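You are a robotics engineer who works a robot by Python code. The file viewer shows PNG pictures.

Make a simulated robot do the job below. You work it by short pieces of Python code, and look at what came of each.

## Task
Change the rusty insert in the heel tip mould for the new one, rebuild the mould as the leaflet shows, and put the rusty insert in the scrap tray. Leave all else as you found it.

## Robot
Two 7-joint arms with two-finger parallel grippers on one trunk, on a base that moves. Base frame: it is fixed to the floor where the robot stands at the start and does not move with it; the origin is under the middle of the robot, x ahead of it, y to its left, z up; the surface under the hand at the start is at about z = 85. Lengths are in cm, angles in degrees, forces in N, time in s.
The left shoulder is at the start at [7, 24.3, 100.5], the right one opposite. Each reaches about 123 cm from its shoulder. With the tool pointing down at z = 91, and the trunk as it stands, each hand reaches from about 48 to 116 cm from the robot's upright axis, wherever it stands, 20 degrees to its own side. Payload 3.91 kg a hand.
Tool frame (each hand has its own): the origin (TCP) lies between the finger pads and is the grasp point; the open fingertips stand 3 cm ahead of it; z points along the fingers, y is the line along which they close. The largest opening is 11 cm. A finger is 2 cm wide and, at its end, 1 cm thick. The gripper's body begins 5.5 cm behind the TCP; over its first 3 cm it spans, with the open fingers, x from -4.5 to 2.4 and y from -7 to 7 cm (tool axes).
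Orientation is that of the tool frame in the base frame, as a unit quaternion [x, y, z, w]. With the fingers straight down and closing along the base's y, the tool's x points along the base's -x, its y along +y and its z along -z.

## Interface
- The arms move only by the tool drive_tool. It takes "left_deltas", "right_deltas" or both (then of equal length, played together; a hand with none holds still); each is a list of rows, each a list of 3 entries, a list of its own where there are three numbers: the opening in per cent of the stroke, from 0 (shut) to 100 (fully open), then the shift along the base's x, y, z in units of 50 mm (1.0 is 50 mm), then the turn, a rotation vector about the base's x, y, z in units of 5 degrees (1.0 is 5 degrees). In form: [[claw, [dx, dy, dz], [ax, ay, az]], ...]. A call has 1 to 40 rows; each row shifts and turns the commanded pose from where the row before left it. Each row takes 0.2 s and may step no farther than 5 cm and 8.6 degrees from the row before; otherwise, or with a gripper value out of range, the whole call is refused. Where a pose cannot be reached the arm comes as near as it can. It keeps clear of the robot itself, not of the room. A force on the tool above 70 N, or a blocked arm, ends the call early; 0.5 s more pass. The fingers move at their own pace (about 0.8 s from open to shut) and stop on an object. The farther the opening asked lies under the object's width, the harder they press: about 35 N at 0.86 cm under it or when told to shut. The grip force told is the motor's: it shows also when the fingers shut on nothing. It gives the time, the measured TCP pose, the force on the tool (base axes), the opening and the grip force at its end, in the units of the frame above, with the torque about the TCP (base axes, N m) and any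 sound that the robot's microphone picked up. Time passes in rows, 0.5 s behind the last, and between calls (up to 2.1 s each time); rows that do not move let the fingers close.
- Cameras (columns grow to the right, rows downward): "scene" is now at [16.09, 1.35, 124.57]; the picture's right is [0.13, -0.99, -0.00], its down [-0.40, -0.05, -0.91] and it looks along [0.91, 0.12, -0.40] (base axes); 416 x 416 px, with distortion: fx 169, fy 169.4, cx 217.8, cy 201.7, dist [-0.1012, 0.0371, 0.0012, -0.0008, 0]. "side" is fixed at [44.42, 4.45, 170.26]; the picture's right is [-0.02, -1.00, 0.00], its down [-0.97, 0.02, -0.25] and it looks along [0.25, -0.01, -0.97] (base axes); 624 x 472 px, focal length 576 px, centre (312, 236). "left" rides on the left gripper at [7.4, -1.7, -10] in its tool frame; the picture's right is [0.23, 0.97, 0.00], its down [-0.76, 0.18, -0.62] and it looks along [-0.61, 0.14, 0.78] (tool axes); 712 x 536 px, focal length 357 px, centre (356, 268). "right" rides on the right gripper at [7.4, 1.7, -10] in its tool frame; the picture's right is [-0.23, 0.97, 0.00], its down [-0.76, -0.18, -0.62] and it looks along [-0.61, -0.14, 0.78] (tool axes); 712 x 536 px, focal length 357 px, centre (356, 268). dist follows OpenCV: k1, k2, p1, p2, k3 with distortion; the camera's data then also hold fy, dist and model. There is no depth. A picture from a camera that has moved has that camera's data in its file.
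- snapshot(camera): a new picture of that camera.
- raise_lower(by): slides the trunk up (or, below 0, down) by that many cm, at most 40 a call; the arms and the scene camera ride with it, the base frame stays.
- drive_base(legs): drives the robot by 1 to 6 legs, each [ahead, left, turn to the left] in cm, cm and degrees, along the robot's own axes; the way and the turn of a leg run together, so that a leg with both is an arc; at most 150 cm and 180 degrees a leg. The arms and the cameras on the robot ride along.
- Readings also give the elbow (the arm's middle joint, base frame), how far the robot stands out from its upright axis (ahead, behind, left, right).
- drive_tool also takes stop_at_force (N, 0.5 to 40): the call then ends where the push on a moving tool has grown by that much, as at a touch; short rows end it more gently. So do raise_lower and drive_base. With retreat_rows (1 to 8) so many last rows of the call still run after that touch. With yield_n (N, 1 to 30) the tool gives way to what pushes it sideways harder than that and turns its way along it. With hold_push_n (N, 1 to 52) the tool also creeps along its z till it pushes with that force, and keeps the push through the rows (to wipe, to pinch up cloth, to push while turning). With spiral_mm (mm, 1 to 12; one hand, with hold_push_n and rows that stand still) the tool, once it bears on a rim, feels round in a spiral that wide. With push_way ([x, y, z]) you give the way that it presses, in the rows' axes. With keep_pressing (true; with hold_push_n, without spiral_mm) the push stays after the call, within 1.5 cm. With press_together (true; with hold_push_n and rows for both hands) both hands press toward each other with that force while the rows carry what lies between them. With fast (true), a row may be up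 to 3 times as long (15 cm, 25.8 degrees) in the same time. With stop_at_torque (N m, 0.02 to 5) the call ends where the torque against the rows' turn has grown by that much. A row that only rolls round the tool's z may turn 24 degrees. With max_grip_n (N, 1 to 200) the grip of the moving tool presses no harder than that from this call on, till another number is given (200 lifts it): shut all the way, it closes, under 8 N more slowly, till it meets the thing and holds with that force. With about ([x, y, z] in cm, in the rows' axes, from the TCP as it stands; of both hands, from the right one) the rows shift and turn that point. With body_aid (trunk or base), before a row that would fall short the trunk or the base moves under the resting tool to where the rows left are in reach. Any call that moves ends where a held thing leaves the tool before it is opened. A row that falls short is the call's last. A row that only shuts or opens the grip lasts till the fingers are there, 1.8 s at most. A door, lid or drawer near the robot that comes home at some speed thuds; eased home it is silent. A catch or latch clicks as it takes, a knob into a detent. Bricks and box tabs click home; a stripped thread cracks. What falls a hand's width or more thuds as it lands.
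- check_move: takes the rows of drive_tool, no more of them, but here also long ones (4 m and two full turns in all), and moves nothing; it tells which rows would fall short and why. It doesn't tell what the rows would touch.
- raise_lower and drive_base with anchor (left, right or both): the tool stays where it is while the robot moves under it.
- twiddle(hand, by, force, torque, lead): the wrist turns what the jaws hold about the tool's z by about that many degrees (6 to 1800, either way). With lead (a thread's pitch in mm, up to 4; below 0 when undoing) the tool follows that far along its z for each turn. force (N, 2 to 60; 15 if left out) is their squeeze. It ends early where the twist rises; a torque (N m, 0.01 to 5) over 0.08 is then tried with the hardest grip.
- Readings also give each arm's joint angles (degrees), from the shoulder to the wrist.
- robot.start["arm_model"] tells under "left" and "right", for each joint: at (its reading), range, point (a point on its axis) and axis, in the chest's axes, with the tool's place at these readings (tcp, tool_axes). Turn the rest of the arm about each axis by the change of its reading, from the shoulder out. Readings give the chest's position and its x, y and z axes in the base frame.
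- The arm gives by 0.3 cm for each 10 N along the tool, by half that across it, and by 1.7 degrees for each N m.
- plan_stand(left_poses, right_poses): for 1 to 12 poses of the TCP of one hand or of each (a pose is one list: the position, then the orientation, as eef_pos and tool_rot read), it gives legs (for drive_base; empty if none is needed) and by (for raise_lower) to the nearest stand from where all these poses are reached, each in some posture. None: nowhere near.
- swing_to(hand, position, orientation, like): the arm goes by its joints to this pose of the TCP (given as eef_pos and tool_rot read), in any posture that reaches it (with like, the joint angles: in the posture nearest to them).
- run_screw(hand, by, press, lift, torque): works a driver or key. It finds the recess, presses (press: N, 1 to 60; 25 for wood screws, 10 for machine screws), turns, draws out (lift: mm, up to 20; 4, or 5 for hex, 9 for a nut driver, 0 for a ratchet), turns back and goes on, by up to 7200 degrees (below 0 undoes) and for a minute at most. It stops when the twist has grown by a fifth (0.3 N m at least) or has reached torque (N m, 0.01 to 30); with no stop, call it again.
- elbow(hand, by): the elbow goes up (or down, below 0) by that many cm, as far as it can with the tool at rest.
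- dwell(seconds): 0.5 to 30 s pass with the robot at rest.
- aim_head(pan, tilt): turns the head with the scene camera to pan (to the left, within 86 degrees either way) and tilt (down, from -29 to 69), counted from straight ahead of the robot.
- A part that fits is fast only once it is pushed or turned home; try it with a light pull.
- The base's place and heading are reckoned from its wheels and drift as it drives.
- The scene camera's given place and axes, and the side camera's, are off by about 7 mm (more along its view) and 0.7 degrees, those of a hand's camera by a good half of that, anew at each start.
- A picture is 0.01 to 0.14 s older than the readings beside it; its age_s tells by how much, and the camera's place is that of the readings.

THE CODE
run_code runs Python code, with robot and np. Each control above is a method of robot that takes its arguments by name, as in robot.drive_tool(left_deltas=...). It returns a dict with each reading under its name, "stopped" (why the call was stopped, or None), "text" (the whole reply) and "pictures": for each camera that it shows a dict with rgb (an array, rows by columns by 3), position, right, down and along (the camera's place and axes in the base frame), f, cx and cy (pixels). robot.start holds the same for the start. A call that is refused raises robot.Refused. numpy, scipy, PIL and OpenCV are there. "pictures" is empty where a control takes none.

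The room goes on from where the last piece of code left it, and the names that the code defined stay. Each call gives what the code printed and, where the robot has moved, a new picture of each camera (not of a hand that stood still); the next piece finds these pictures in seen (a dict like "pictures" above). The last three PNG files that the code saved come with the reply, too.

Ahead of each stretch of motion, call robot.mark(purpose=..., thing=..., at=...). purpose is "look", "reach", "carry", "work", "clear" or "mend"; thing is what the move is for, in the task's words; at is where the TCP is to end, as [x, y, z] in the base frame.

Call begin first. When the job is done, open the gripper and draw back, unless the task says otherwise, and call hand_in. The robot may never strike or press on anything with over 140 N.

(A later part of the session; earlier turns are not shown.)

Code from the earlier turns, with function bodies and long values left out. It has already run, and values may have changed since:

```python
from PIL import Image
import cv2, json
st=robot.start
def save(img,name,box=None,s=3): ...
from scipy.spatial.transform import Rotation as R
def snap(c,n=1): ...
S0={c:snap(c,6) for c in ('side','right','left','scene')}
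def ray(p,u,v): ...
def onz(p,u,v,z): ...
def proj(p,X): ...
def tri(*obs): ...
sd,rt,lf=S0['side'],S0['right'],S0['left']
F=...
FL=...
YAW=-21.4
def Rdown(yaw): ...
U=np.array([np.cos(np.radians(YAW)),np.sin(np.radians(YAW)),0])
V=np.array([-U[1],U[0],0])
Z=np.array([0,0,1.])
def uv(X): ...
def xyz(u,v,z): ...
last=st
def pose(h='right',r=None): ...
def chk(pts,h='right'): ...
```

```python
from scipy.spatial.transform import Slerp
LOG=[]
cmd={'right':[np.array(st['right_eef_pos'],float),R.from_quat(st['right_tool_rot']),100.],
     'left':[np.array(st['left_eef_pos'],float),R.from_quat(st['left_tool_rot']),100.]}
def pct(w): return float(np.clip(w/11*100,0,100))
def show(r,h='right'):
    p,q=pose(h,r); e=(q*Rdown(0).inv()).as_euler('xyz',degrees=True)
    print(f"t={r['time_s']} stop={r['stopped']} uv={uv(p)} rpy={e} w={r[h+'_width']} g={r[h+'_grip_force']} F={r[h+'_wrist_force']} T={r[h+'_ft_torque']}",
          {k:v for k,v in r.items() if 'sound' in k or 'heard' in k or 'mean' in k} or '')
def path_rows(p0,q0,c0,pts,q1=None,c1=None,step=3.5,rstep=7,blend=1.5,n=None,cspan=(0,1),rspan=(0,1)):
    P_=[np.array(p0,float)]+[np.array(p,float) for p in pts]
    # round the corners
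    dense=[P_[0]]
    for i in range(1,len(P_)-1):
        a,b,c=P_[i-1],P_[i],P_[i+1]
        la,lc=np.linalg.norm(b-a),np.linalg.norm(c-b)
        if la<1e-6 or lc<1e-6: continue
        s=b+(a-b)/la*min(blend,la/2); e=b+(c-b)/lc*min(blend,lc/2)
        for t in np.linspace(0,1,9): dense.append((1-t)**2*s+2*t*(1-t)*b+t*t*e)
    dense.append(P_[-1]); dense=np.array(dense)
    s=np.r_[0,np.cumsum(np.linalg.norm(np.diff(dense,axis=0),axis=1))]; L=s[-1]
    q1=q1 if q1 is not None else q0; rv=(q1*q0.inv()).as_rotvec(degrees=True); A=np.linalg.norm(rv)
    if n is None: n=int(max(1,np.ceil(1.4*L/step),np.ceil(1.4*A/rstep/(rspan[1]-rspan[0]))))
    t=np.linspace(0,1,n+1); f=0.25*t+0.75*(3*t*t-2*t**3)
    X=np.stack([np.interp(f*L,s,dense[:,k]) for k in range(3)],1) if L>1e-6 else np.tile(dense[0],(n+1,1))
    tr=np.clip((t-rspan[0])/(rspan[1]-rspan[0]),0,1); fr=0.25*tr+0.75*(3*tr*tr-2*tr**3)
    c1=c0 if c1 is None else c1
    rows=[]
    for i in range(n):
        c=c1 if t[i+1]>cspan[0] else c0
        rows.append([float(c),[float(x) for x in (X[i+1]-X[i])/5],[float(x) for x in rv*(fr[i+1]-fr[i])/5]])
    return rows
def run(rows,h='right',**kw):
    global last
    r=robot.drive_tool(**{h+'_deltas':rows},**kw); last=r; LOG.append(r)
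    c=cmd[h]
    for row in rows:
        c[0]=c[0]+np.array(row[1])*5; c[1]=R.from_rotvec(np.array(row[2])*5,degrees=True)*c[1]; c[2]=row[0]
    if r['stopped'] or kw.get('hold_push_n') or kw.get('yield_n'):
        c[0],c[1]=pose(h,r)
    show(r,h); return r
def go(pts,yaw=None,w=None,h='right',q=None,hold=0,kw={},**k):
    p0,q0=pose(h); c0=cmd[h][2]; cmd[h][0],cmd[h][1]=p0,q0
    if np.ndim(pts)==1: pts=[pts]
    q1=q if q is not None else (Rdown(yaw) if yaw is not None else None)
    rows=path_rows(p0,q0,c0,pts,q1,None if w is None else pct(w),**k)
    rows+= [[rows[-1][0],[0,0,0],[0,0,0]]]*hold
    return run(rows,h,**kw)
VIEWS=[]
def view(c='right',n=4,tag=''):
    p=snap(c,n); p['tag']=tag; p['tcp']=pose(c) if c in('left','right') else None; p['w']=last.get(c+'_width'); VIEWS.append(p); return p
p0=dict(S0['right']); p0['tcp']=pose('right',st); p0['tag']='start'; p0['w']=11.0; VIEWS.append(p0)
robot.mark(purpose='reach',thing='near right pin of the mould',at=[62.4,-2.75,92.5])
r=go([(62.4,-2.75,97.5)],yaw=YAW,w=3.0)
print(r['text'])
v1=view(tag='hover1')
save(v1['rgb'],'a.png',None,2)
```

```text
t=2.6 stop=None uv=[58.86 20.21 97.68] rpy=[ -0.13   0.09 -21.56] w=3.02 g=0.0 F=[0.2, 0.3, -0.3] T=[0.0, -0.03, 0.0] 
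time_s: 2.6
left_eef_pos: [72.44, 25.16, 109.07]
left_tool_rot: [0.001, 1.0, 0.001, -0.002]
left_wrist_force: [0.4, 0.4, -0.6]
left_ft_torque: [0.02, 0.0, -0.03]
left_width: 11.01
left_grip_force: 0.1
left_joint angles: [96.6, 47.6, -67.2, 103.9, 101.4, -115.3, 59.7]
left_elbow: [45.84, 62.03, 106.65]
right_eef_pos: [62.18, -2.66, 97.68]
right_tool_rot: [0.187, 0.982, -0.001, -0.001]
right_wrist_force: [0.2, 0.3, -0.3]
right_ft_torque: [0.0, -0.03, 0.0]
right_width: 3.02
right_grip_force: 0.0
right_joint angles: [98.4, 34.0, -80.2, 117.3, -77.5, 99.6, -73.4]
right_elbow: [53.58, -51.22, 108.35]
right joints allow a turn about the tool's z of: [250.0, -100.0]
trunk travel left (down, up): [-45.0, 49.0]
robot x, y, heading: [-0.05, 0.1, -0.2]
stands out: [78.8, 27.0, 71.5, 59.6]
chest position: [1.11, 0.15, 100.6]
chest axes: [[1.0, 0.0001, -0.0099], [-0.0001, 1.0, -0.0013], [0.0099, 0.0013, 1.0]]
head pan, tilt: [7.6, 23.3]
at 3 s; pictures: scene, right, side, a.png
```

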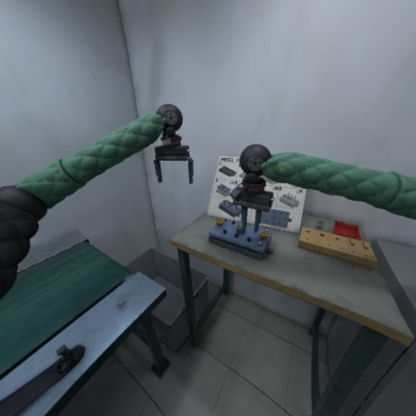

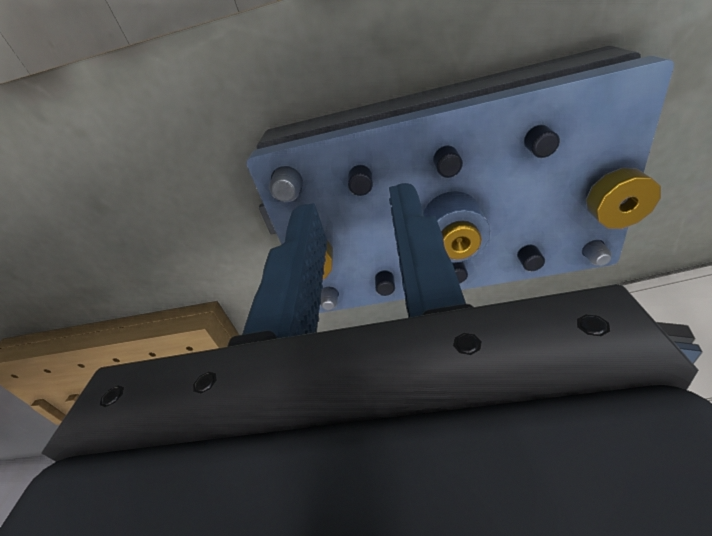

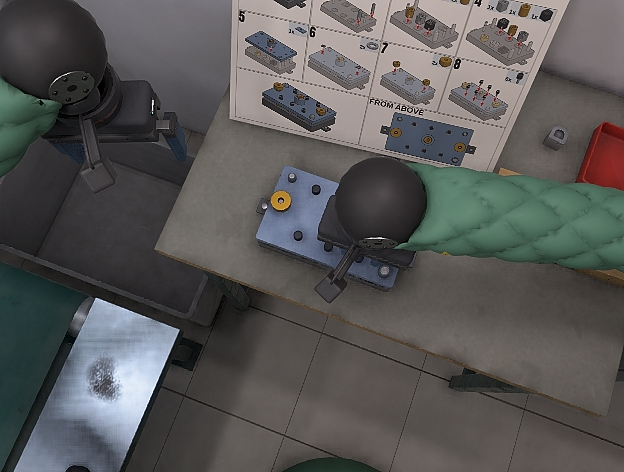

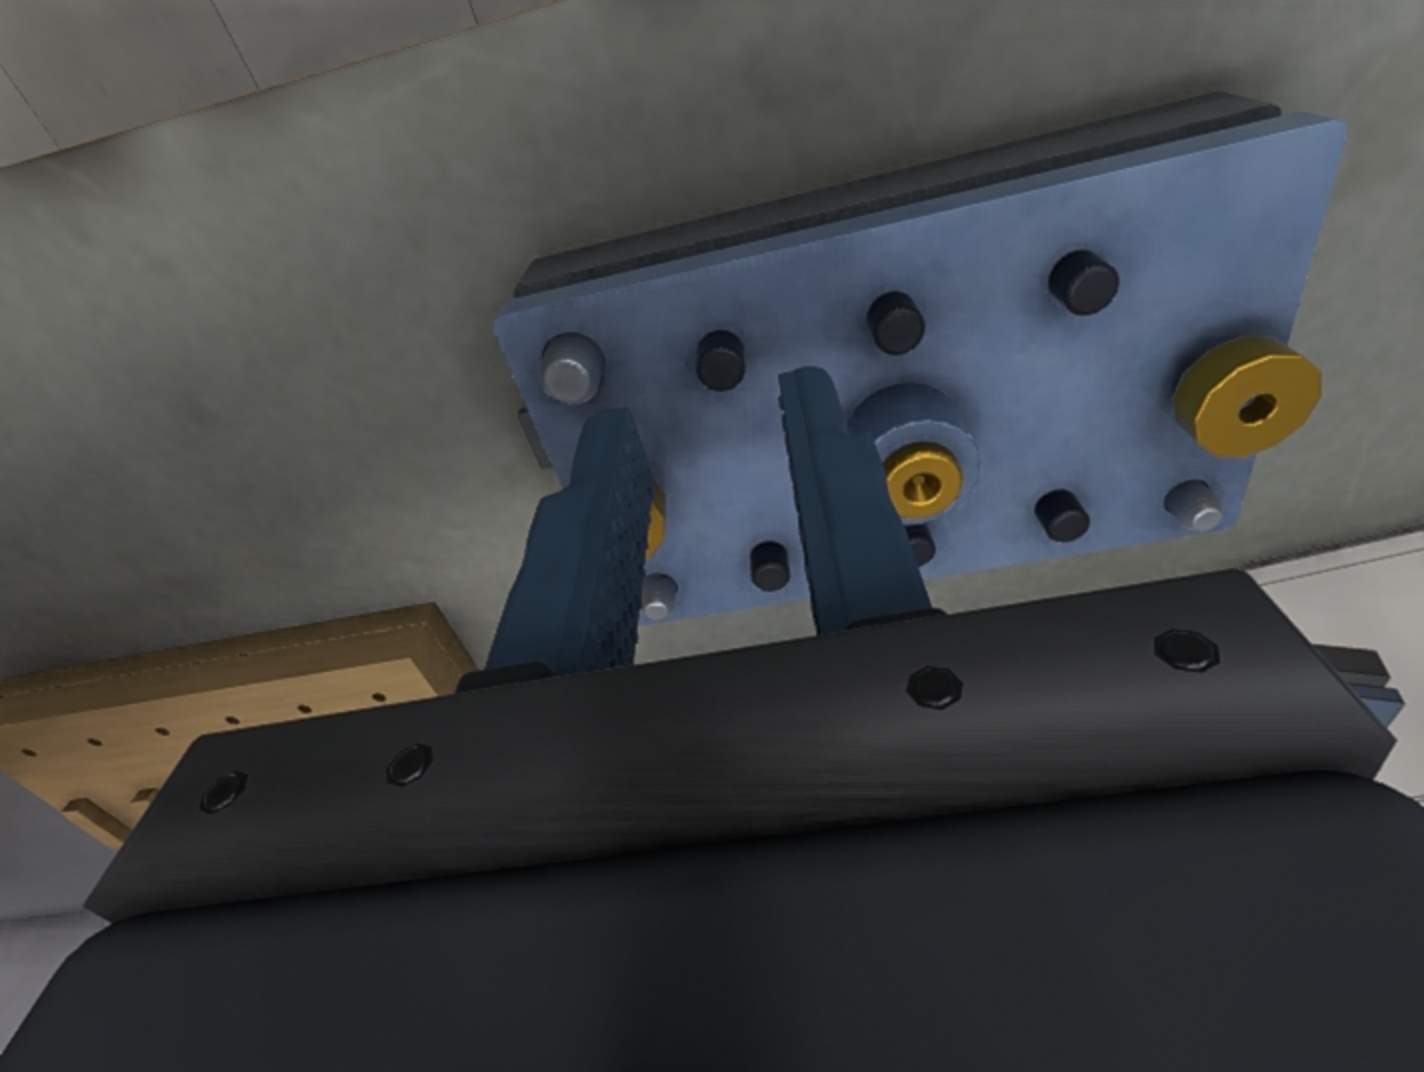

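```python
from PIL import ImageDraw
rr=robot.snapshot(camera='right'); print({k:v for k,v in rr.items() if k not in('pictures','text')})
print(v1['position'],r['pictures']['right']['position'])
def sheet(items,name,half=20,s=8,cols=4,gamma=0.7,marks=None):
    # items: (pic,u,v,label)
    W=2*half*s; rows=(len(items)+cols-1)//cols
    out=Image.new('RGB',(W*min(cols,len(items)),W*rows))
    for i,(p,u,v,lab) in enumerate(items):
        u0,v0=int(round(u))-half,int(round(v))-half
        im=Image.fromarray((255*(p['rgb']/255.)**gamma).astype(np.uint8)).crop((u0,v0,u0+2*half,v0+2*half)).resize((W,W),Image.BICUBIC)
        d=ImageDraw.Draw(im)
        for k in range(u0,u0+2*half):
            if k%5==0: d.line([((k-u0)*s,0),((k-u0)*s,10 if k%10 else 18)],fill=(255,255,0)); 
            if k%10==0: d.text(((k-u0)*s+2,16),str(k),fill=(255,255,0))
        for k in range(v0,v0+2*half):
            if k%5==0: d.line([(0,(k-v0)*s),(10 if k%10 else 18,(k-v0)*s)],fill=(255,255,0))
            if k%10==0: d.text((18,(k-v0)*s),str(k),fill=(255,255,0))
        d.text((W//2-20,W-14),str(lab),fill=(255,80,80))
        if marks is not None:
            for m in marks[i] if isinstance(marks,list) else marks(p):
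                x,y=(m[0]-u0)*s,(m[1]-v0)*s
                d.ellipse([x-1,y-1,x+1,y+1],fill=(255,0,0))
        out.paste(im,((i%cols)*W,(i//cols)*W))
    out.save(name)
v0=VIEWS[0]
sheet([(v0,226,235,'fR'),(v0,497,175,'fL'),(v1,308,215,'fR'),(v1,400,195,'fL')],'a.png',half=35,s=8,cols=2,gamma=0.5)
save(v1['rgb'],'b.png',(240,120,500,320),5)
save(snap('side',6)['rgb'],'c.png',(500,90,624,200),8)
```

```text
{'stopped': None, 'taken': ''}
Traceback (most recent call last):
  File "code6", line 4, in <module>
    print(v1['position'],r['pictures']['right']['position'])
                         ~~~~~~~~~~~~~^^^^^^^^^
KeyError: 'right'
at 3 s; pictures: none, as the robot has not moved
```

```python
print(r['pictures'].keys(), v1['position'], seen['right']['position'])
p,q=pose(); print(p+q.apply([7.4,1.7,-10]), q.inv().apply(v1['position']-p))
p,q=pose('right',st); print(q.inv().apply(VIEWS[0]['position']-p))
def sheet(items,name,half=20,s=8,cols=4,gamma=0.7,marks=None):
    W=2*half*s; rows=(len(items)+cols-1)//cols
    out=Image.new('RGB',(W*min(cols,len(items)),W*rows))
    for i,(p,u,v,lab) in enumerate(items):
        u0,v0=int(round(u))-half,int(round(v))-half
        im=Image.fromarray((255*(p['rgb']/255.)**gamma).astype(np.uint8)).crop((u0,v0,u0+2*half,v0+2*half)).resize((W,W),Image.BICUBIC)
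        d=ImageDraw.Draw(im)
        for k in range(u0,u0+2*half):
            if k%5==0: d.line([((k-u0)*s,0),((k-u0)*s,10 if k%10 else 18)],fill=(255,255,0)); 
            if k%10==0: d.text(((k-u0)*s+2,16),str(k),fill=(255,255,0))
        for k in range(v0,v0+2*half):
            if k%5==0: d.line([(0,(k-v0)*s),(10 if k%10 else 18,(k-v0)*s)],fill=(255,255,0))
            if k%10==0: d.text((18,(k-v0)*s),str(k),fill=(255,255,0))
        d.text((W//2-20,W-14),str(lab),fill=(255,80,80))
        if marks is not None:
            for m in marks[i]:
                x,y=(m[0]-u0)*s,(m[1]-v0)*s
                d.ellipse([x-1,y-1,x+1,y+1],fill=(255,0,0))
        out.paste(im,((i%cols)*W,(i//cols)*W))
    out.save(name)
v0=VIEWS[0]
sheet([(v0,226,245,'fR'),(v0,507,185,'fL'),(v1,308,225,'fR'),(v1,400,205,'fL')],'a.png',half=40,s=8,cols=2,gamma=0.5)
save(v1['rgb'],'b.png',(240,120,500,320),5)
save(snap('side',6)['rgb'],'c.png',(500,90,624,200),8)
```

```text
dict_keys([]) [ 55.98   1.49 107.58] [ 55.98   1.49 107.58]
[ 55.95   1.66 107.69] [ 7.31  1.56 -9.89]
[  7.47   1.62 -10.03]
at 3 s; pictures: a.png, b.png, c.png
```

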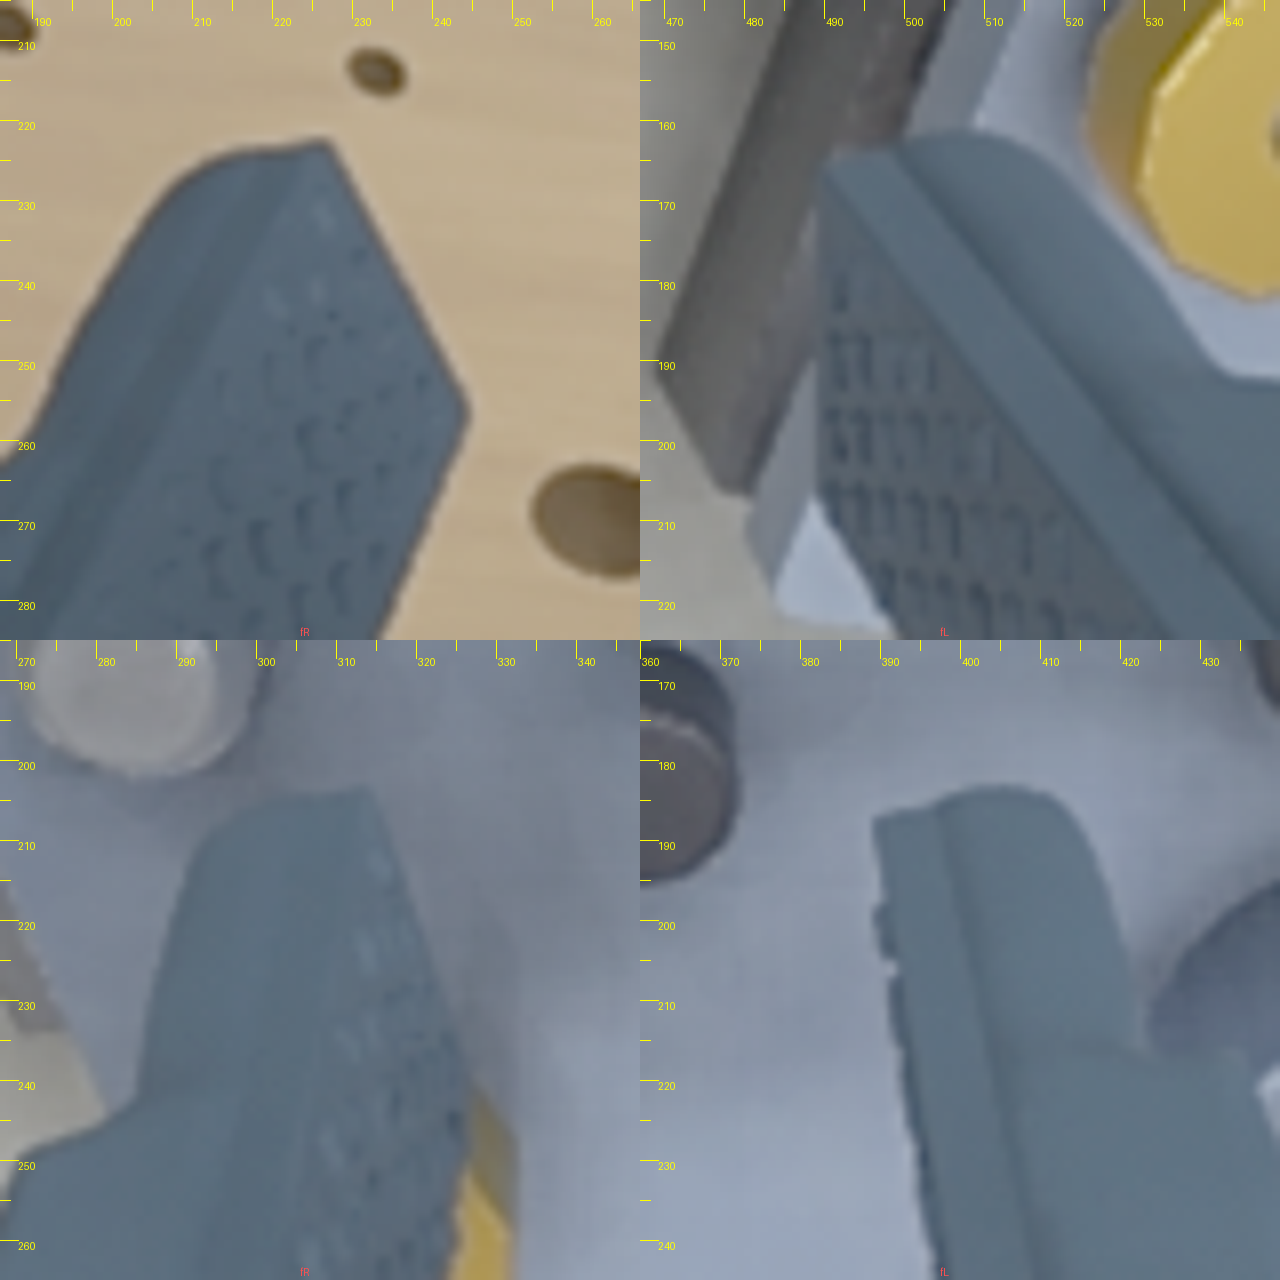

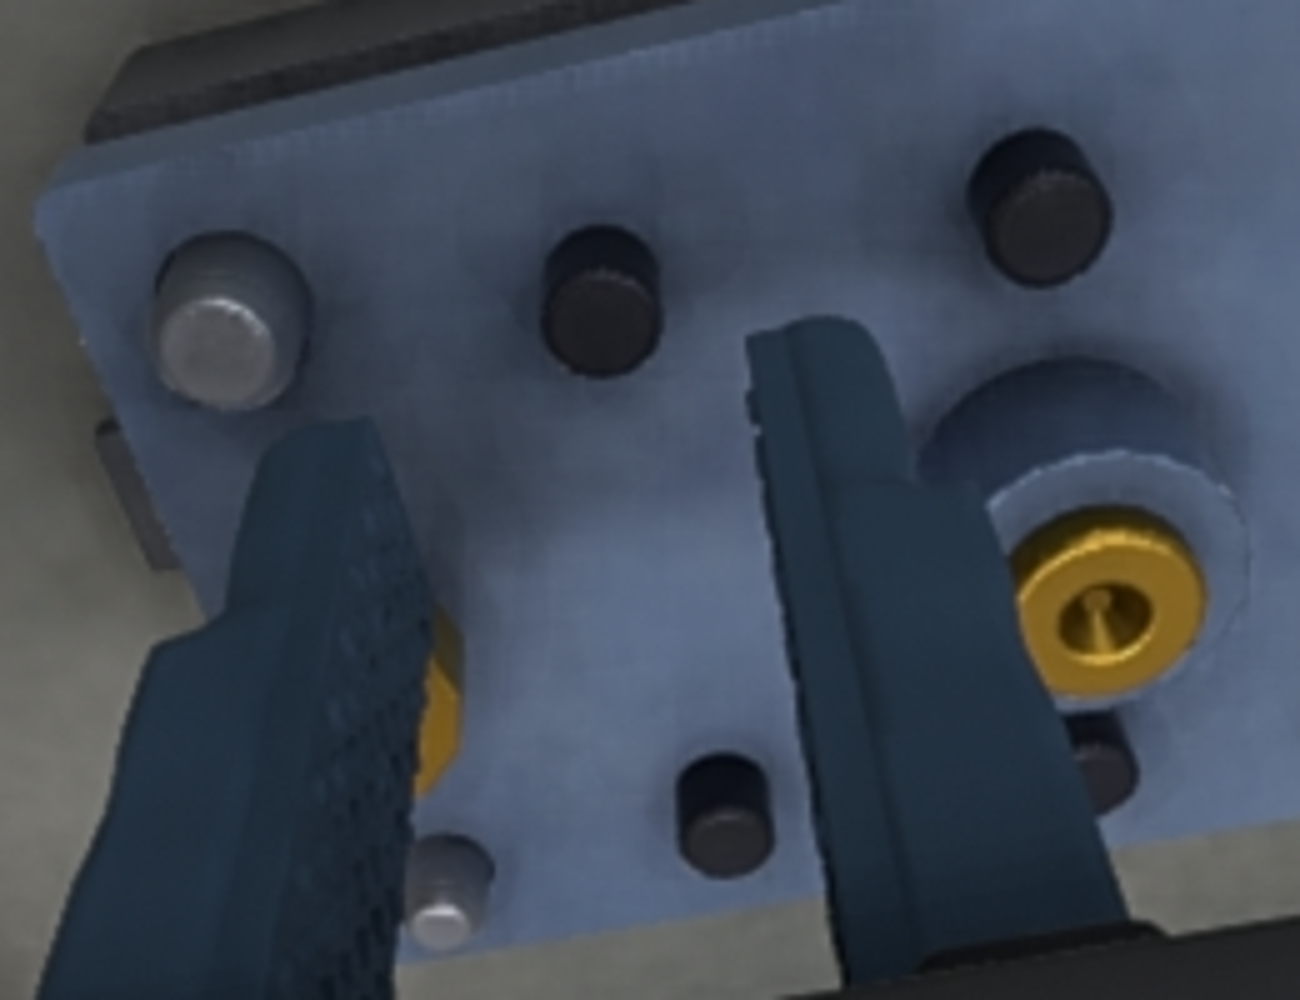

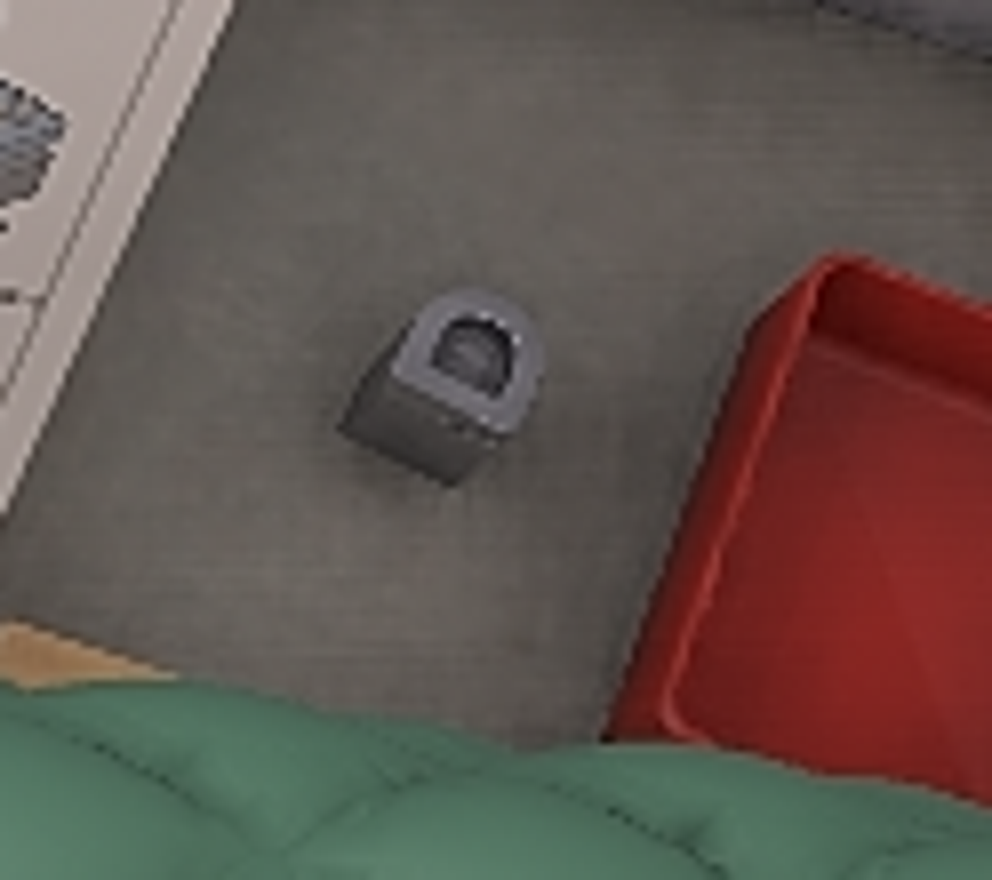

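```python
from scipy.optimize import least_squares
p,q=pose('right',st)
def Rc(pic): return np.stack([pic['right'],pic['down'],pic['along']],1)
def ortho(M): u,s,vt=np.linalg.svd(M); return u@vt
print(q.inv().as_matrix()@Rc(v0)); p,q=pose(); print(np.round(q.inv().as_matrix()@Rc(v1),4))
np.set_printoptions(precision=3)
Mrot=ortho(pose('right',st)[1].inv().as_matrix()@Rc(v0)+pose()[1].inv().as_matrix()@Rc(v1)); print(Mrot)
Mpos=np.array([7.44,1.66,-10.0])
def tcp_of(pic):
    Rt=ortho(Rc(pic))@Mrot.T; return np.array(pic['position'])-Rt@Mpos,R.from_matrix(Rt)
print(tcp_of(v0)[0],uv(tcp_of(v1)[0]),(tcp_of(v1)[1]*Rdown(0).inv()).as_euler('xyz',degrees=True))
toolcam=dict(position=Mpos,right=Mrot[:,0],down=Mrot[:,1],along=Mrot[:,2],f=356.6,cx=356.,cy=268.)
for (u,v),y in [((227.3,222.3),-5.5),((245,256.5),-5.5),((489.5,164.3),5.5),((488.8,206.5),5.5),((314.2,203.5),-1.51)]:
    o,d=ray(toolcam,u,v); print(o+d*(y-o[1])/d[1], o+d*(3-o[2])/d[2])
o,d=ray(toolcam,389,187.2); print(o+d*(3-o[2])/d[2])
it0=[(v0,584,81,'bigD'),(v0,638,102,'NR'),(v0,686,184,'sprue'),(v0,632,219,'FM'),(v0,688,227,'FL'),(v0,554,159,'nutR'),(v0,323,225,'h0'),(v0,278,219,'h1')]
it1=[(v1,284,187,'bigD'),(v1,360,181,'NR'),(v1,461,243,'sprue'),(v1,385,284,'FR'),(v1,531,259,'FL'),(v1,629,204,'nutL'),(v1,189,348,'h0'),(v1,152,354,'h1')]
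sheet(it0+it1,'a.png',half=20,s=8,cols=4,gamma=0.55)
```

```text
[[-0.23 -0.76 -0.61]
 [ 0.97 -0.18 -0.14]
 [-0.   -0.62  0.78]]
[[-0.23 -0.76 -0.61]
 [ 0.97 -0.18 -0.14]
 [ 0.   -0.62  0.78]]
[[-0.227 -0.762 -0.607]
 [ 0.974 -0.178 -0.141]
 [-0.    -0.623  0.782]]
[ 60.984 -19.698 102.953] [58.992 20.087 97.573] [ -0.208   0.102 -21.633]
[ 0.932 -5.5    3.133] [ 0.998 -5.428  3.   ]
[-0.908 -5.5    3.095] [-0.848 -5.448  3.   ]
[0.874 5.5   3.455] [1.096 5.37  3.   ]
[-1.09   5.5    3.555] [-0.74   5.343  3.   ]
[ 1.162 -1.51   2.703] [ 1.015 -1.584  3.   ]
[1.033 1.506 3.   ]
at 3 s; pictures: a.png
```

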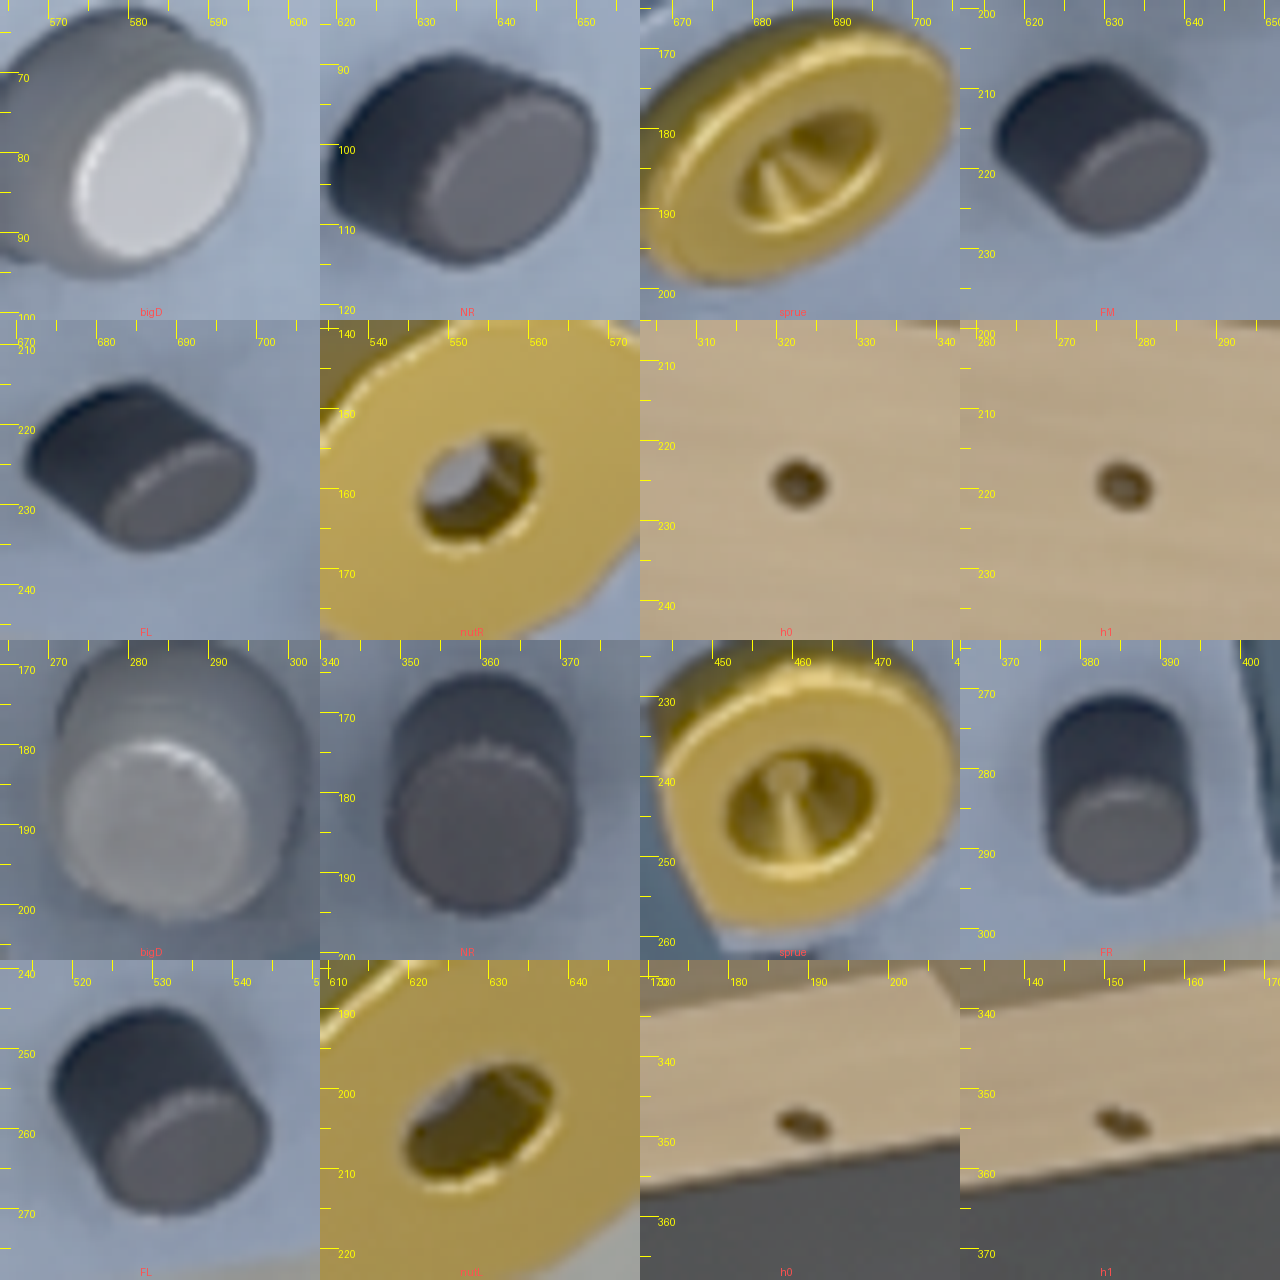

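```python
from scipy.ndimage import map_coordinates, gaussian_filter
CAL=np.zeros(6)  # mount correction: shift (tool axes, cm), rotvec (camera axes, deg)
def cam(pic,cal=None,dp=None):
    cal=CAL if cal is None else cal
    t,q=tcp_of(pic); Rt=q.as_matrix()
    if dp is not None: t=t+dp[:3]; Rt=R.from_rotvec(dp[3:],degrees=True).as_matrix()@Rt
    Rm=Rt@Mrot@R.from_rotvec(cal[3:6],degrees=True).as_matrix()
    return dict(position=t+Rt@(Mpos+cal[:3]),right=Rm[:,0],down=Rm[:,1],along=Rm[:,2],f=pic['f'],cx=pic['cx'],cy=pic['cy'],rgb=pic['rgb'])
def tcam(cal=None):
    cal=CAL if cal is None else cal
    Rm=Mrot@R.from_rotvec(cal[3:6],degrees=True).as_matrix()
    return dict(position=Mpos+cal[:3],right=Rm[:,0],down=Rm[:,1],along=Rm[:,2],f=356.6,cx=356.,cy=268.)
TH=np.linspace(0,2*np.pi,120,endpoint=False)
def circ(u,v,z,r): return xyz(u,v,z)+r*(np.cos(TH)[:,None]*U+np.sin(TH)[:,None]*V)
def samp(img,pts):
    return np.stack([map_coordinates(img[...,k].astype(float),[pts[...,1]-.5,pts[...,0]-.5],order=1,mode='nearest') for k in range(3)],-1)
def edges(img,px,nr,rng=3.0,sign=0,minc=6,wts=None):
    s=np.arange(-rng-1,rng+1.01,0.25); tg=np.stack([-nr[:,1],nr[:,0]],1)
    pr=sum(samp(img,px[:,None]+s[None,:,None]*nr[:,None]+o*tg[:,None]) for o in(-.7,0,.7))/3
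    g3=(pr[:,4:]-pr[:,:-4]); sm=s[2:-2]
    if wts is not None: g=g3@np.array(wts,float)
    else: g=np.linalg.norm(g3,axis=2)/1.73 if sign==0 else sign*g3.mean(2)
    out=[];ok=[]
    for i in range(len(px)):
        j=np.argmax(g[i]); good=g[i,j]>minc and 1<j<len(sm)-2
        a,b=max(j-4,0),min(j+5,len(sm)); w=np.clip(g[i,a:b]-0.5*g[i,j],0,None)
        out.append(px[i]+nr[i]*((w@sm[a:b])/(w.sum()+1e-9))); ok.append(good)
    return np.array(out),np.array(ok)
def hull_edges(c,X,n=36,**k):
    P2=proj(c,X); a=np.linspace(0,2*np.pi,n,endpoint=False); N=np.stack([np.cos(a),np.sin(a)],1)
    px=P2[np.argmax(P2@N.T,0)]; e,ok=edges(c['rgb'],px,N,**k); return e[ok],N[ok]
def hull_res(c,X,e,N): return (e*N).sum(1)-(proj(c,X)@N.T).max(0)
def blob(pic,u,v,h=7):
    u0,v0_=int(round(u))-h,int(round(v))-h; g=pic['rgb'][v0_:v0_+2*h,u0:u0+2*h].astype(float).mean(2)
    bg=np.percentile(g,70); lo=np.percentile(g,5); w=np.clip((bg-g)/(bg-lo)*1.6-0.3,0,1)
    from scipy.ndimage import label
    L,n=label(w>0); k=L[np.unravel_index(np.argmax(gaussian_filter(w,1.5)*np.exp(-((np.indices(w.shape)-h+.5)**2).sum(0)/50)),w.shape)]; w=w*(L==k)
    yy,xx=np.indices(w.shape); return np.array([u0+.5+(w*xx).sum()/w.sum(),v0_+.5+(w*yy).sum()/w.sum()])
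OBS=[]  # (view index, name, pixel, sigma)
for n_,px in dict(bigD=(584.2,81.6),NR=(640.6,104.2),sprue=(686.9,185.3),FM=(633.4,221.5),FL=(690.2,229.2),nutR=(553.6,160.2)).items(): OBS.append((0,n_,np.array(px),.4))
for n_,px in dict(bigD=(283.3,189.5),NR=(360.3,184.7),sprue=(461,244.6),FR=(385.2,288.8),FL=(534,263.2),nutL=(628.8,204.6)).items(): OBS.append((1,n_,np.array(px),.4))
for i,px in enumerate([(322.8,225.5),(278.5,219.7),(233,214),(186.7,208),(139,202),(90.5,195.7)]): OBS.append((0,f'h{i}',blob(v0,*px),.2))
for i,px in enumerate([(189.4,348.6),(152.3,354.5),(116.5,360),(81.5,365.5),(47.5,371),(14.5,376)]): OBS.append((1,f'h{i}',blob(v1,*px,h=5),.25))
FING=[((227.3,222.3),1,-5.5),((245,256.5),-1,-5.5),((489.5,164.3),1,5.5),((488.8,206.5),-1,5.5),((314.2,203.5),1,-1.51),((389,187.2),1,1.51)]
def BA(verbose=True):
    global CAL,PTS,DP
    names=sorted({o[1] for o in OBS if sum(b[1]==o[1] for b in OBS)>1}); obs=[o for o in OBS if o[1] in names]
    vi=sorted({o[0] for o in obs})
    X0=np.array([tri(*[(cam(VIEWS[o[0]]),*o[2]) for o in obs if o[1]==n])[0] for n in names])
    def f(x):
        cal=x[:6]; a,zt,dw=x[6:9]; dp=x[9:9+6*len(vi)].reshape(-1,6); X=x[9+6*len(vi):].reshape(-1,3)
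        cs={k:cam(VIEWS[k],cal,dp[i]) for i,k in enumerate(vi)}
        res=[(proj(cs[o[0]],X[names.index(o[1])])-o[2])/o[3] for o in obs]
        tc=tcam(cal)
        res+=[(proj(tc,[s*a,y+np.sign(y)*dw,zt])-px)/.5 for px,s,y in FING]
        res+=[cal[:3]/.3,cal[3:]/.4,[(a-1)/.1,(zt-3)/.1,dw/.05],(dp/np.array([.03]*3+[.05]*3)).ravel()]
        hz=[X[i,2] for i,n in enumerate(names) if n[0]=='h' and len(n)==2]; res.append((hz-np.mean(hz))/.02)
        hz=[X[i,2] for i,n in enumerate(names) if n in('NR','NM','NL','FR','FM','FL')]; res.append((hz-np.mean(hz))/.02)
        return np.concatenate(res)
    s=least_squares(f,np.r_[CAL,1,3,0,np.zeros(6*len(vi)),X0.ravel()],loss='soft_l1',f_scale=2)
    x=s.x; CAL=x[:6]; C=np.linalg.inv(s.jac.T@s.jac); sg=np.sqrt(np.diag(C))
    DP={k:x[9+6*i:15+6*i] for i,k in enumerate(vi)}
    PTS={n:uv(X) for n,X in zip(names,x[9+6*len(vi):].reshape(-1,3))}
    if verbose:
        print('cal',CAL,'+-',sg[:6],'finger',x[6:9],'rms',np.sqrt(np.mean(s.fun**2)))
        for k in vi: print(k,DP[k])
        for n in names: print(n,PTS[n])
        print('fing res',s.fun[2*len(obs):2*len(obs)+2*len(FING)]*.5)
BA()
```

```text
cal [ 0.081  0.101 -0.41   0.15  -0.119  0.265] +- [0.06  0.037 0.118 0.198 0.134 0.095] finger [0.944 3.038 0.077] rms 0.48360201979922496
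0 [-0.028 -0.002 -0.02   0.004  0.029 -0.029]
1 [ 0.028  0.002  0.02  -0.025 -0.016  0.056]
FL [66.816 29.256 90.893]
NR [59.383 20.196 90.888]
bigD [58.711 16.24  90.903]
h0 [71.866  2.288 88.38 ]
h1 [71.834 -1.292 88.375]
h2 [71.807 -4.884 88.373]
h3 [71.772 -8.461 88.376]
h4 [ 71.744 -12.051  88.374]
h5 [ 71.702 -15.627  88.377]
sprue [63.112 24.729 92.607]
fing res [-0.348 -0.06   0.1   -0.412 -0.319  0.795  0.648  0.325  0.162 -0.308 -0.232 -0.223]
at 3 s; pictures: none, as the robot has not moved
```

```python
def CV(k): return cam(VIEWS[k],None,DP.get(k))
c0,c1=CV(0),CV(1)
pins={}
for n,px in dict(NR=(360.3,184.7),NM=(448.5,165),NL=(543,144.5),FR=(385.2,288.8),FL=(534,263.2)).items(): pins[n]=uv(onz(c1,*px,90.89))[:2]
pins['FM']=uv(onz(c0,633.4,221.5,90.89))[:2]
vis=[(0,'NR'),(0,'FM'),(0,'FL'),(1,'NR'),(1,'NM'),(1,'NL'),(1,'FR'),(1,'FL')]
names=list(pins); x=np.r_[0.62,89.9,90.89,np.ravel([pins[n] for n in names])]
def pinX(x,n,ch=0.06):
    i=names.index(n); u,v=x[3+2*i:5+2*i]
    return np.r_[circ(u,v,x[1]+ch,x[0]),circ(u,v,x[2]-ch,x[0]),circ(u,v,x[2],x[0]-ch),circ(u,v,x[1],x[0]-ch)]
for it in range(3):
    E=[(CV(k),n,*hull_edges(CV(k),pinX(x,n),sign=1)) for k,n in vis]
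    s=least_squares(lambda x:np.concatenate([hull_res(c,pinX(x,n),e,N) for c,n,e,N in E]),x,loss='soft_l1',f_scale=.3); x=s.x
print(x[:3],np.sqrt(np.mean(s.fun**2)))
for i,n in enumerate(names): pins[n]=x[3+2*i:5+2*i]; print(n,pins[n])
zp=x[1]
for c,pxs in[(c0,[(561,40.5),(484,221.5),(600,46.3),(700,65)]),(c1,[(247,160),(674.5,59.5),(618,263),(320,312.5)])]:
    for px in pxs: print('plate',uv(onz(c,*px,zp)))
print('nutL',[uv(onz(c1,628.8,204.6,z)) for z in(91.6,92)],'nutR',[uv(onz(c0,553.6,160.2,z)) for z in(91.6,92)])
print('ear',uv(onz(c0,481.6,123.6,85.6)))
print('base corners',uv(tri((c0,531,33),(c1,267,129.5))[0]),tri((c0,531,33),(c1,267,129.5))[1])
print('rack foot',uv(tri((c0,356.5,189.5),(c1,217.5,301.5))[0]),'rack top',uv(tri((c0,356.7,208),(c1,205.5,328.5))[0]))
```

```text
[ 0.625 89.788 90.957] 0.1398762677980071
NR [59.384 20.202]
NM [59.435 24.769]
NL [59.473 29.327]
FR [66.732 20.137]
FL [66.812 29.266]
FM [66.782 24.707]
plate [57.075 14.515 89.788]
plate [68.915 14.471 89.788]
plate [57.028 16.834 89.788]
plate [57.079 23.111 89.788]
plate [57.144 14.614 89.788]
plate [57.323 35.031 89.788]
plate [69.036 34.964 89.788]
plate [68.904 14.995 89.788]
nutL [array([63.348, 33.419, 91.6  ]), array([63.06 , 33.139, 92.   ])] nutR [array([63.067, 16.296, 91.6  ]), array([62.943, 16.048, 92.   ])]
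ear [63.024 13.299 85.6  ]
base corners [57.108 14.73  84.94 ] [0.009 0.009]
rack foot [69.919  4.788 85.111] rack top [69.931  4.795 88.298]
at 3 s; pictures: none, as the robot has not moved
```

```python
MY=-21.93
def now(h='right'):
    return tcp_of(robot.snapshot(camera=h)['pictures'][h])
def pnow():
    p,q=now(); print('  now',uv(p),(q*Rdown(0).inv()).as_euler('xyz',degrees=True),' cmd',uv(cmd['right'][0]),(cmd['right'][1]*Rdown(0).inv()).as_euler('xyz',degrees=True)); return p,q
def go(pts,yaw=None,w=None,q=None,hold=0,kw={},base='meas',**k):
    h='right'
    p0,q0=now() if base=='meas' else cmd[h][:2]
    c0=cmd[h][2]
    if np.ndim(pts)==1: pts=[pts]
    q1=q if q is not None else (Rdown(yaw) if yaw is not None else None)
    rows=path_rows(p0,q0,c0,pts,q1,None if w is None else pct(w),**k)
    rows+= [[rows[-1][0],[0,0,0],[0,0,0]]]*hold
    r=run(rows,h,**kw); pnow(); return r
cmd['right'][0]=np.array([62.4,-2.75,97.5]); cmd['right'][1]=Rdown(YAW)
pnow()
ZG=93.1
u,v=pins['NR']
robot.mark(purpose='reach',thing='near right pin of the mould',at=list(xyz(u,v,ZG)))
r=go([xyz(u,v,95.5),xyz(u,v,ZG)],yaw=MY,w=2.4,step=1.5)
v2=view(tag='at NR')
save(v2['rgb'],'a.png',(240,120,500,320),5)
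```

```text
now [58.992 20.087 97.573] [ -0.208   0.102 -21.633]  cmd [59.101 20.208 97.5  ] [  0.    0.  -21.4]
t=3.9 stop=None uv=[59.422 20.183 93.18 ] rpy=[  0.268  -0.182 -21.564] w=2.39 g=0.1 F=[-0.2, -0.2, -0.6] T=[0.01, 0.02, -0.01] 
  now [59.525 20.204 93.052] [  0.317  -0.086 -21.709]  cmd [59.493 20.323 93.027] [  0.207  -0.103 -21.697]
at 4 s; pictures: scene, right, side, a.png
```

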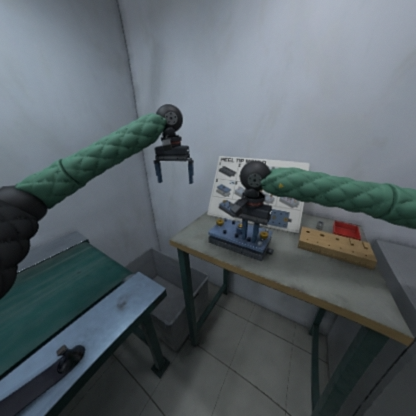

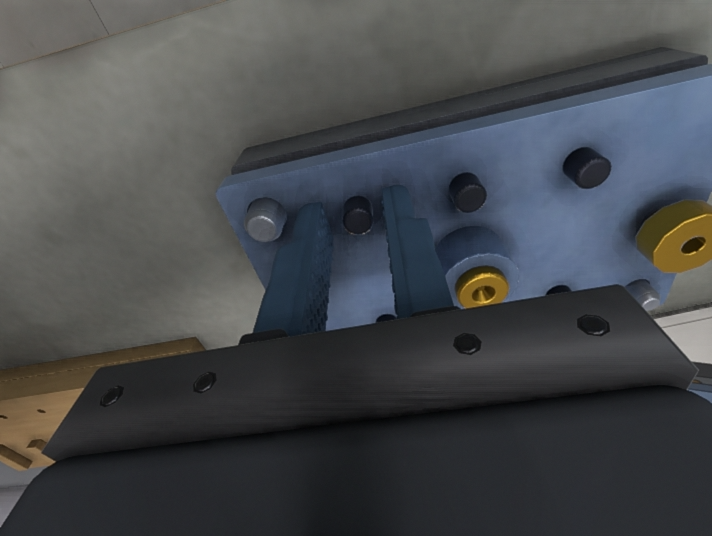

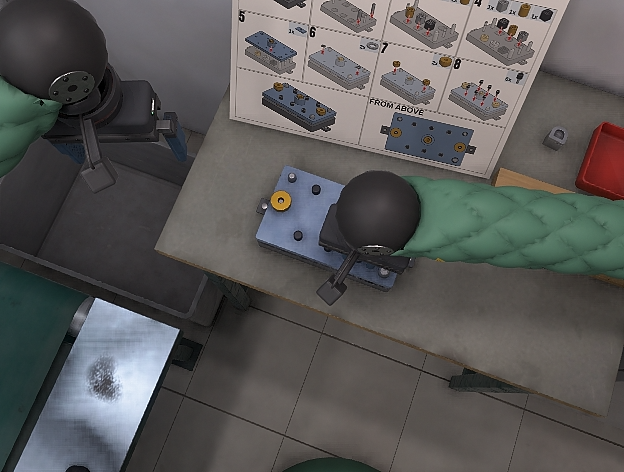

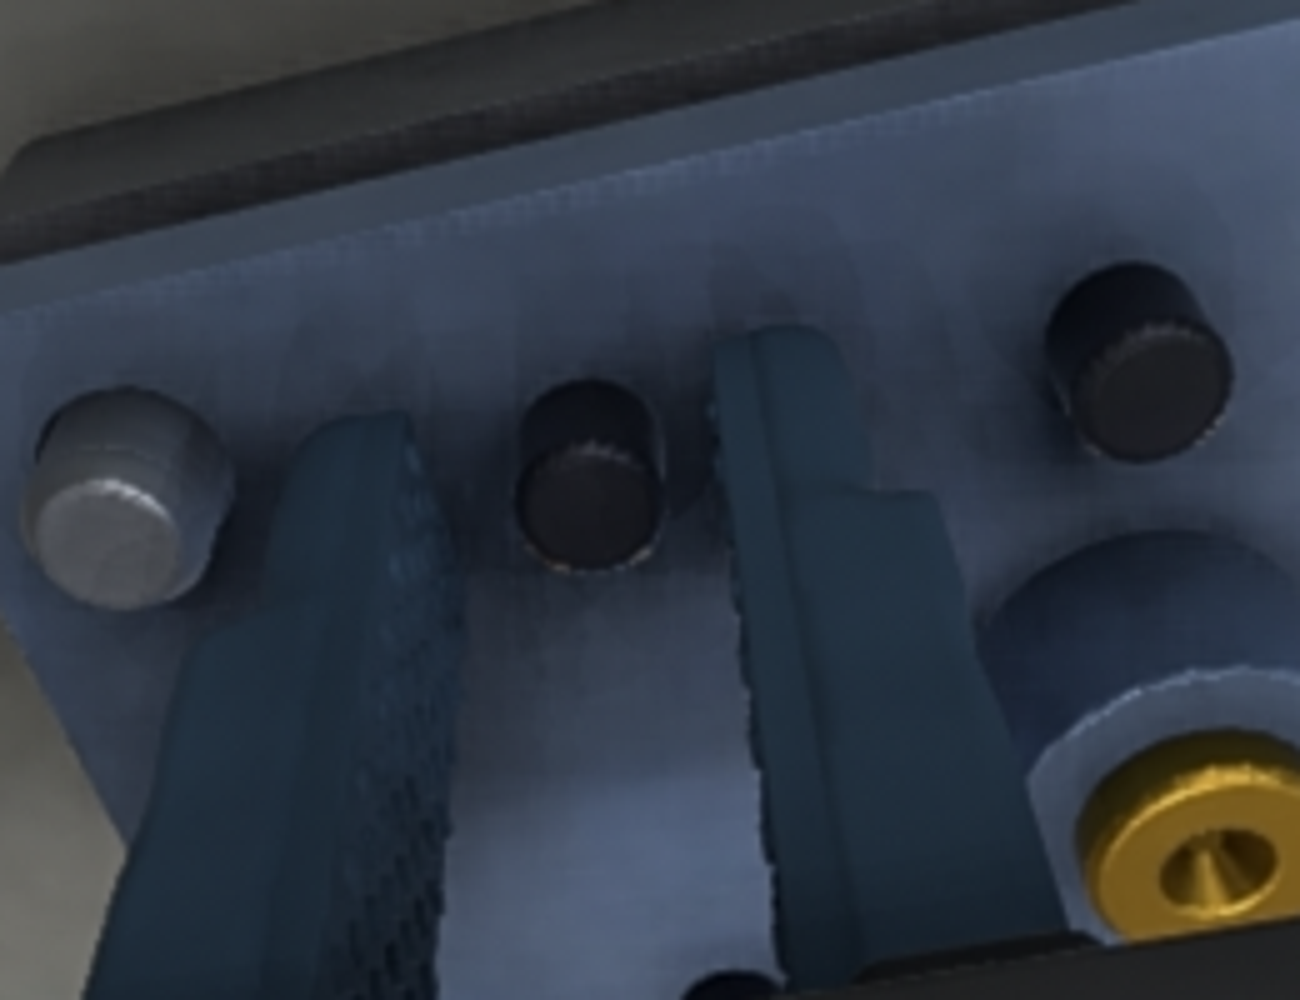

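```python
PIN=dict(r=0.625,z0=89.788,z1=90.957)
def pinM(u,v,dz=0,ch=0.06):
    r_,z0,z1=PIN['r'],PIN['z0']+dz,PIN['z1']+dz
    return np.r_[circ(u,v,z0+ch,r_),circ(u,v,z1-ch,r_),circ(u,v,z1,r_-ch),circ(u,v,z0,r_-ch)]
def locate(pic,objs,sign=1,rng=3):
    dp=np.zeros(6)
    for it in range(4):
        c=cam(pic,None,dp); E=[(X,*hull_edges(c,X,sign=sign,rng=rng)) for X in objs]
        s=least_squares(lambda d:np.concatenate([hull_res(cam(pic,None,d),X,e,N)/.4 for X,e,N in E]+[d[:3]/.2,d[3:]/.05]),dp,loss='soft_l1'); dp=s.x
    t,q=tcp_of(pic); print('  seen tcp',uv(t+dp[:3]),'offset',uv(dp[:3]),dp[3:],'rms px',.4*np.sqrt(np.mean(s.fun**2))); return dp
dp=locate(v2,[pinM(*pins[n]) for n in('NR','NM','NL')])
for i in range(3): pnow()
print(last['right_joint angles'],last['chest position'])
```

```text
seen tcp [59.46  20.104 93.222] offset [-0.064 -0.1    0.17 ] [-0.028  0.017  0.12 ] rms px 0.2813941779478701
  now [59.525 20.204 93.052] [  0.317  -0.086 -21.709]  cmd [59.493 20.323 93.027] [  0.207  -0.103 -21.697]
  now [59.525 20.204 93.052] [  0.317  -0.086 -21.709]  cmd [59.493 20.323 93.027] [  0.207  -0.103 -21.697]
  now [59.525 20.204 93.052] [  0.317  -0.086 -21.709]  cmd [59.493 20.323 93.027] [  0.207  -0.103 -21.697]
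[95.8, 34.7, -82.4, 118.4, -81.3, 96.8, -73.8] [1.05, 0.03, 100.67]
at 4 s; pictures: none, as the robot has not moved
```

```python
VIEWS[0]['cmd']=(np.array(st['right_eef_pos']),R.from_quat(st['right_tool_rot'])); VIEWS[1]['cmd']=(np.array([62.4,-2.75,97.5]),Rdown(YAW)); VIEWS[2]['cmd']=tuple(cmd['right'][:2])
def view(c='right',n=4,tag=''):
    p=snap(c,n); p['tag']=tag; p['tcp']=pose(c); p['w']=last.get(c+'_width'); p['cmd']=tuple(cmd[c][:2]); VIEWS.append(p); return p
def C(): return cmd['right'][0].copy()
def mv(pts,**k):
    k.setdefault('base','cmd'); return go(pts,**k)
def grip(w=0,d=(0,0,0),q=None,**kw):
    rv=[0,0,0] if q is None else list((q*cmd['right'][1].inv()).as_rotvec(degrees=True)/5)
    rows=[]
    if np.linalg.norm(d)>0 or q is not None: rows.append([cmd['right'][2],list(np.array(d,float)/5),rv])
    rows.append([pct(w),[0,0,0],[0,0,0]])
    return run(rows,**kw)
r=grip(0,d=xyz(-0.06,0.1,-0.1),q=Rdown(MY),max_grip_n=25); pnow()
v3=view(tag='grip NR')
dp=locate(v3,[pinM(*pins[n]) for n in('NM','NL')])
if 0.9<r['right_width']<1.4:
    robot.mark(purpose='carry',thing='near right pin to the rack',at=list(xyz(71.7,-15.6,91.7)))
    r=mv([C()+Z*5],step=1.5,kw=dict(stop_at_force=15))
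    v4=view(tag='lift NR')
    save(v4['rgb'],'b.png',(240,100,500,300),5)
save(v3['rgb'],'a.png',(240,120,500,320),5)
```

```text
t=5.0 stop=None uv=[59.325 20.349 92.97 ] rpy=[  0.      0.    -22.148] w=1.2 g=21.4 F=[-0.5, 0.0, 1.3] T=[0.02, 0.04, -0.03] 
  now [59.358 20.235 92.945] [  0.142  -0.067 -22.102]  cmd [59.433 20.423 92.927] [  0.     0.   -21.93]
  seen tcp [59.36  20.187 93.095] offset [ 0.002 -0.048  0.15 ] [-0.009  0.005  0.051] rms px 0.17032819437950725
t=7.5 stop=None uv=[59.336 20.268 98.05 ] rpy=[  0.      0.    -22.148] w=1.2 g=21.2 F=[-0.7, -0.1, -0.6] T=[0.0, 0.01, 0.0] 
  now [59.463 20.364 98.025] [  0.018  -0.121 -22.046]  cmd [59.433 20.423 97.927] [  0.     0.   -21.93]
at 8 s; pictures: scene, right, side, b.png, a.png
```

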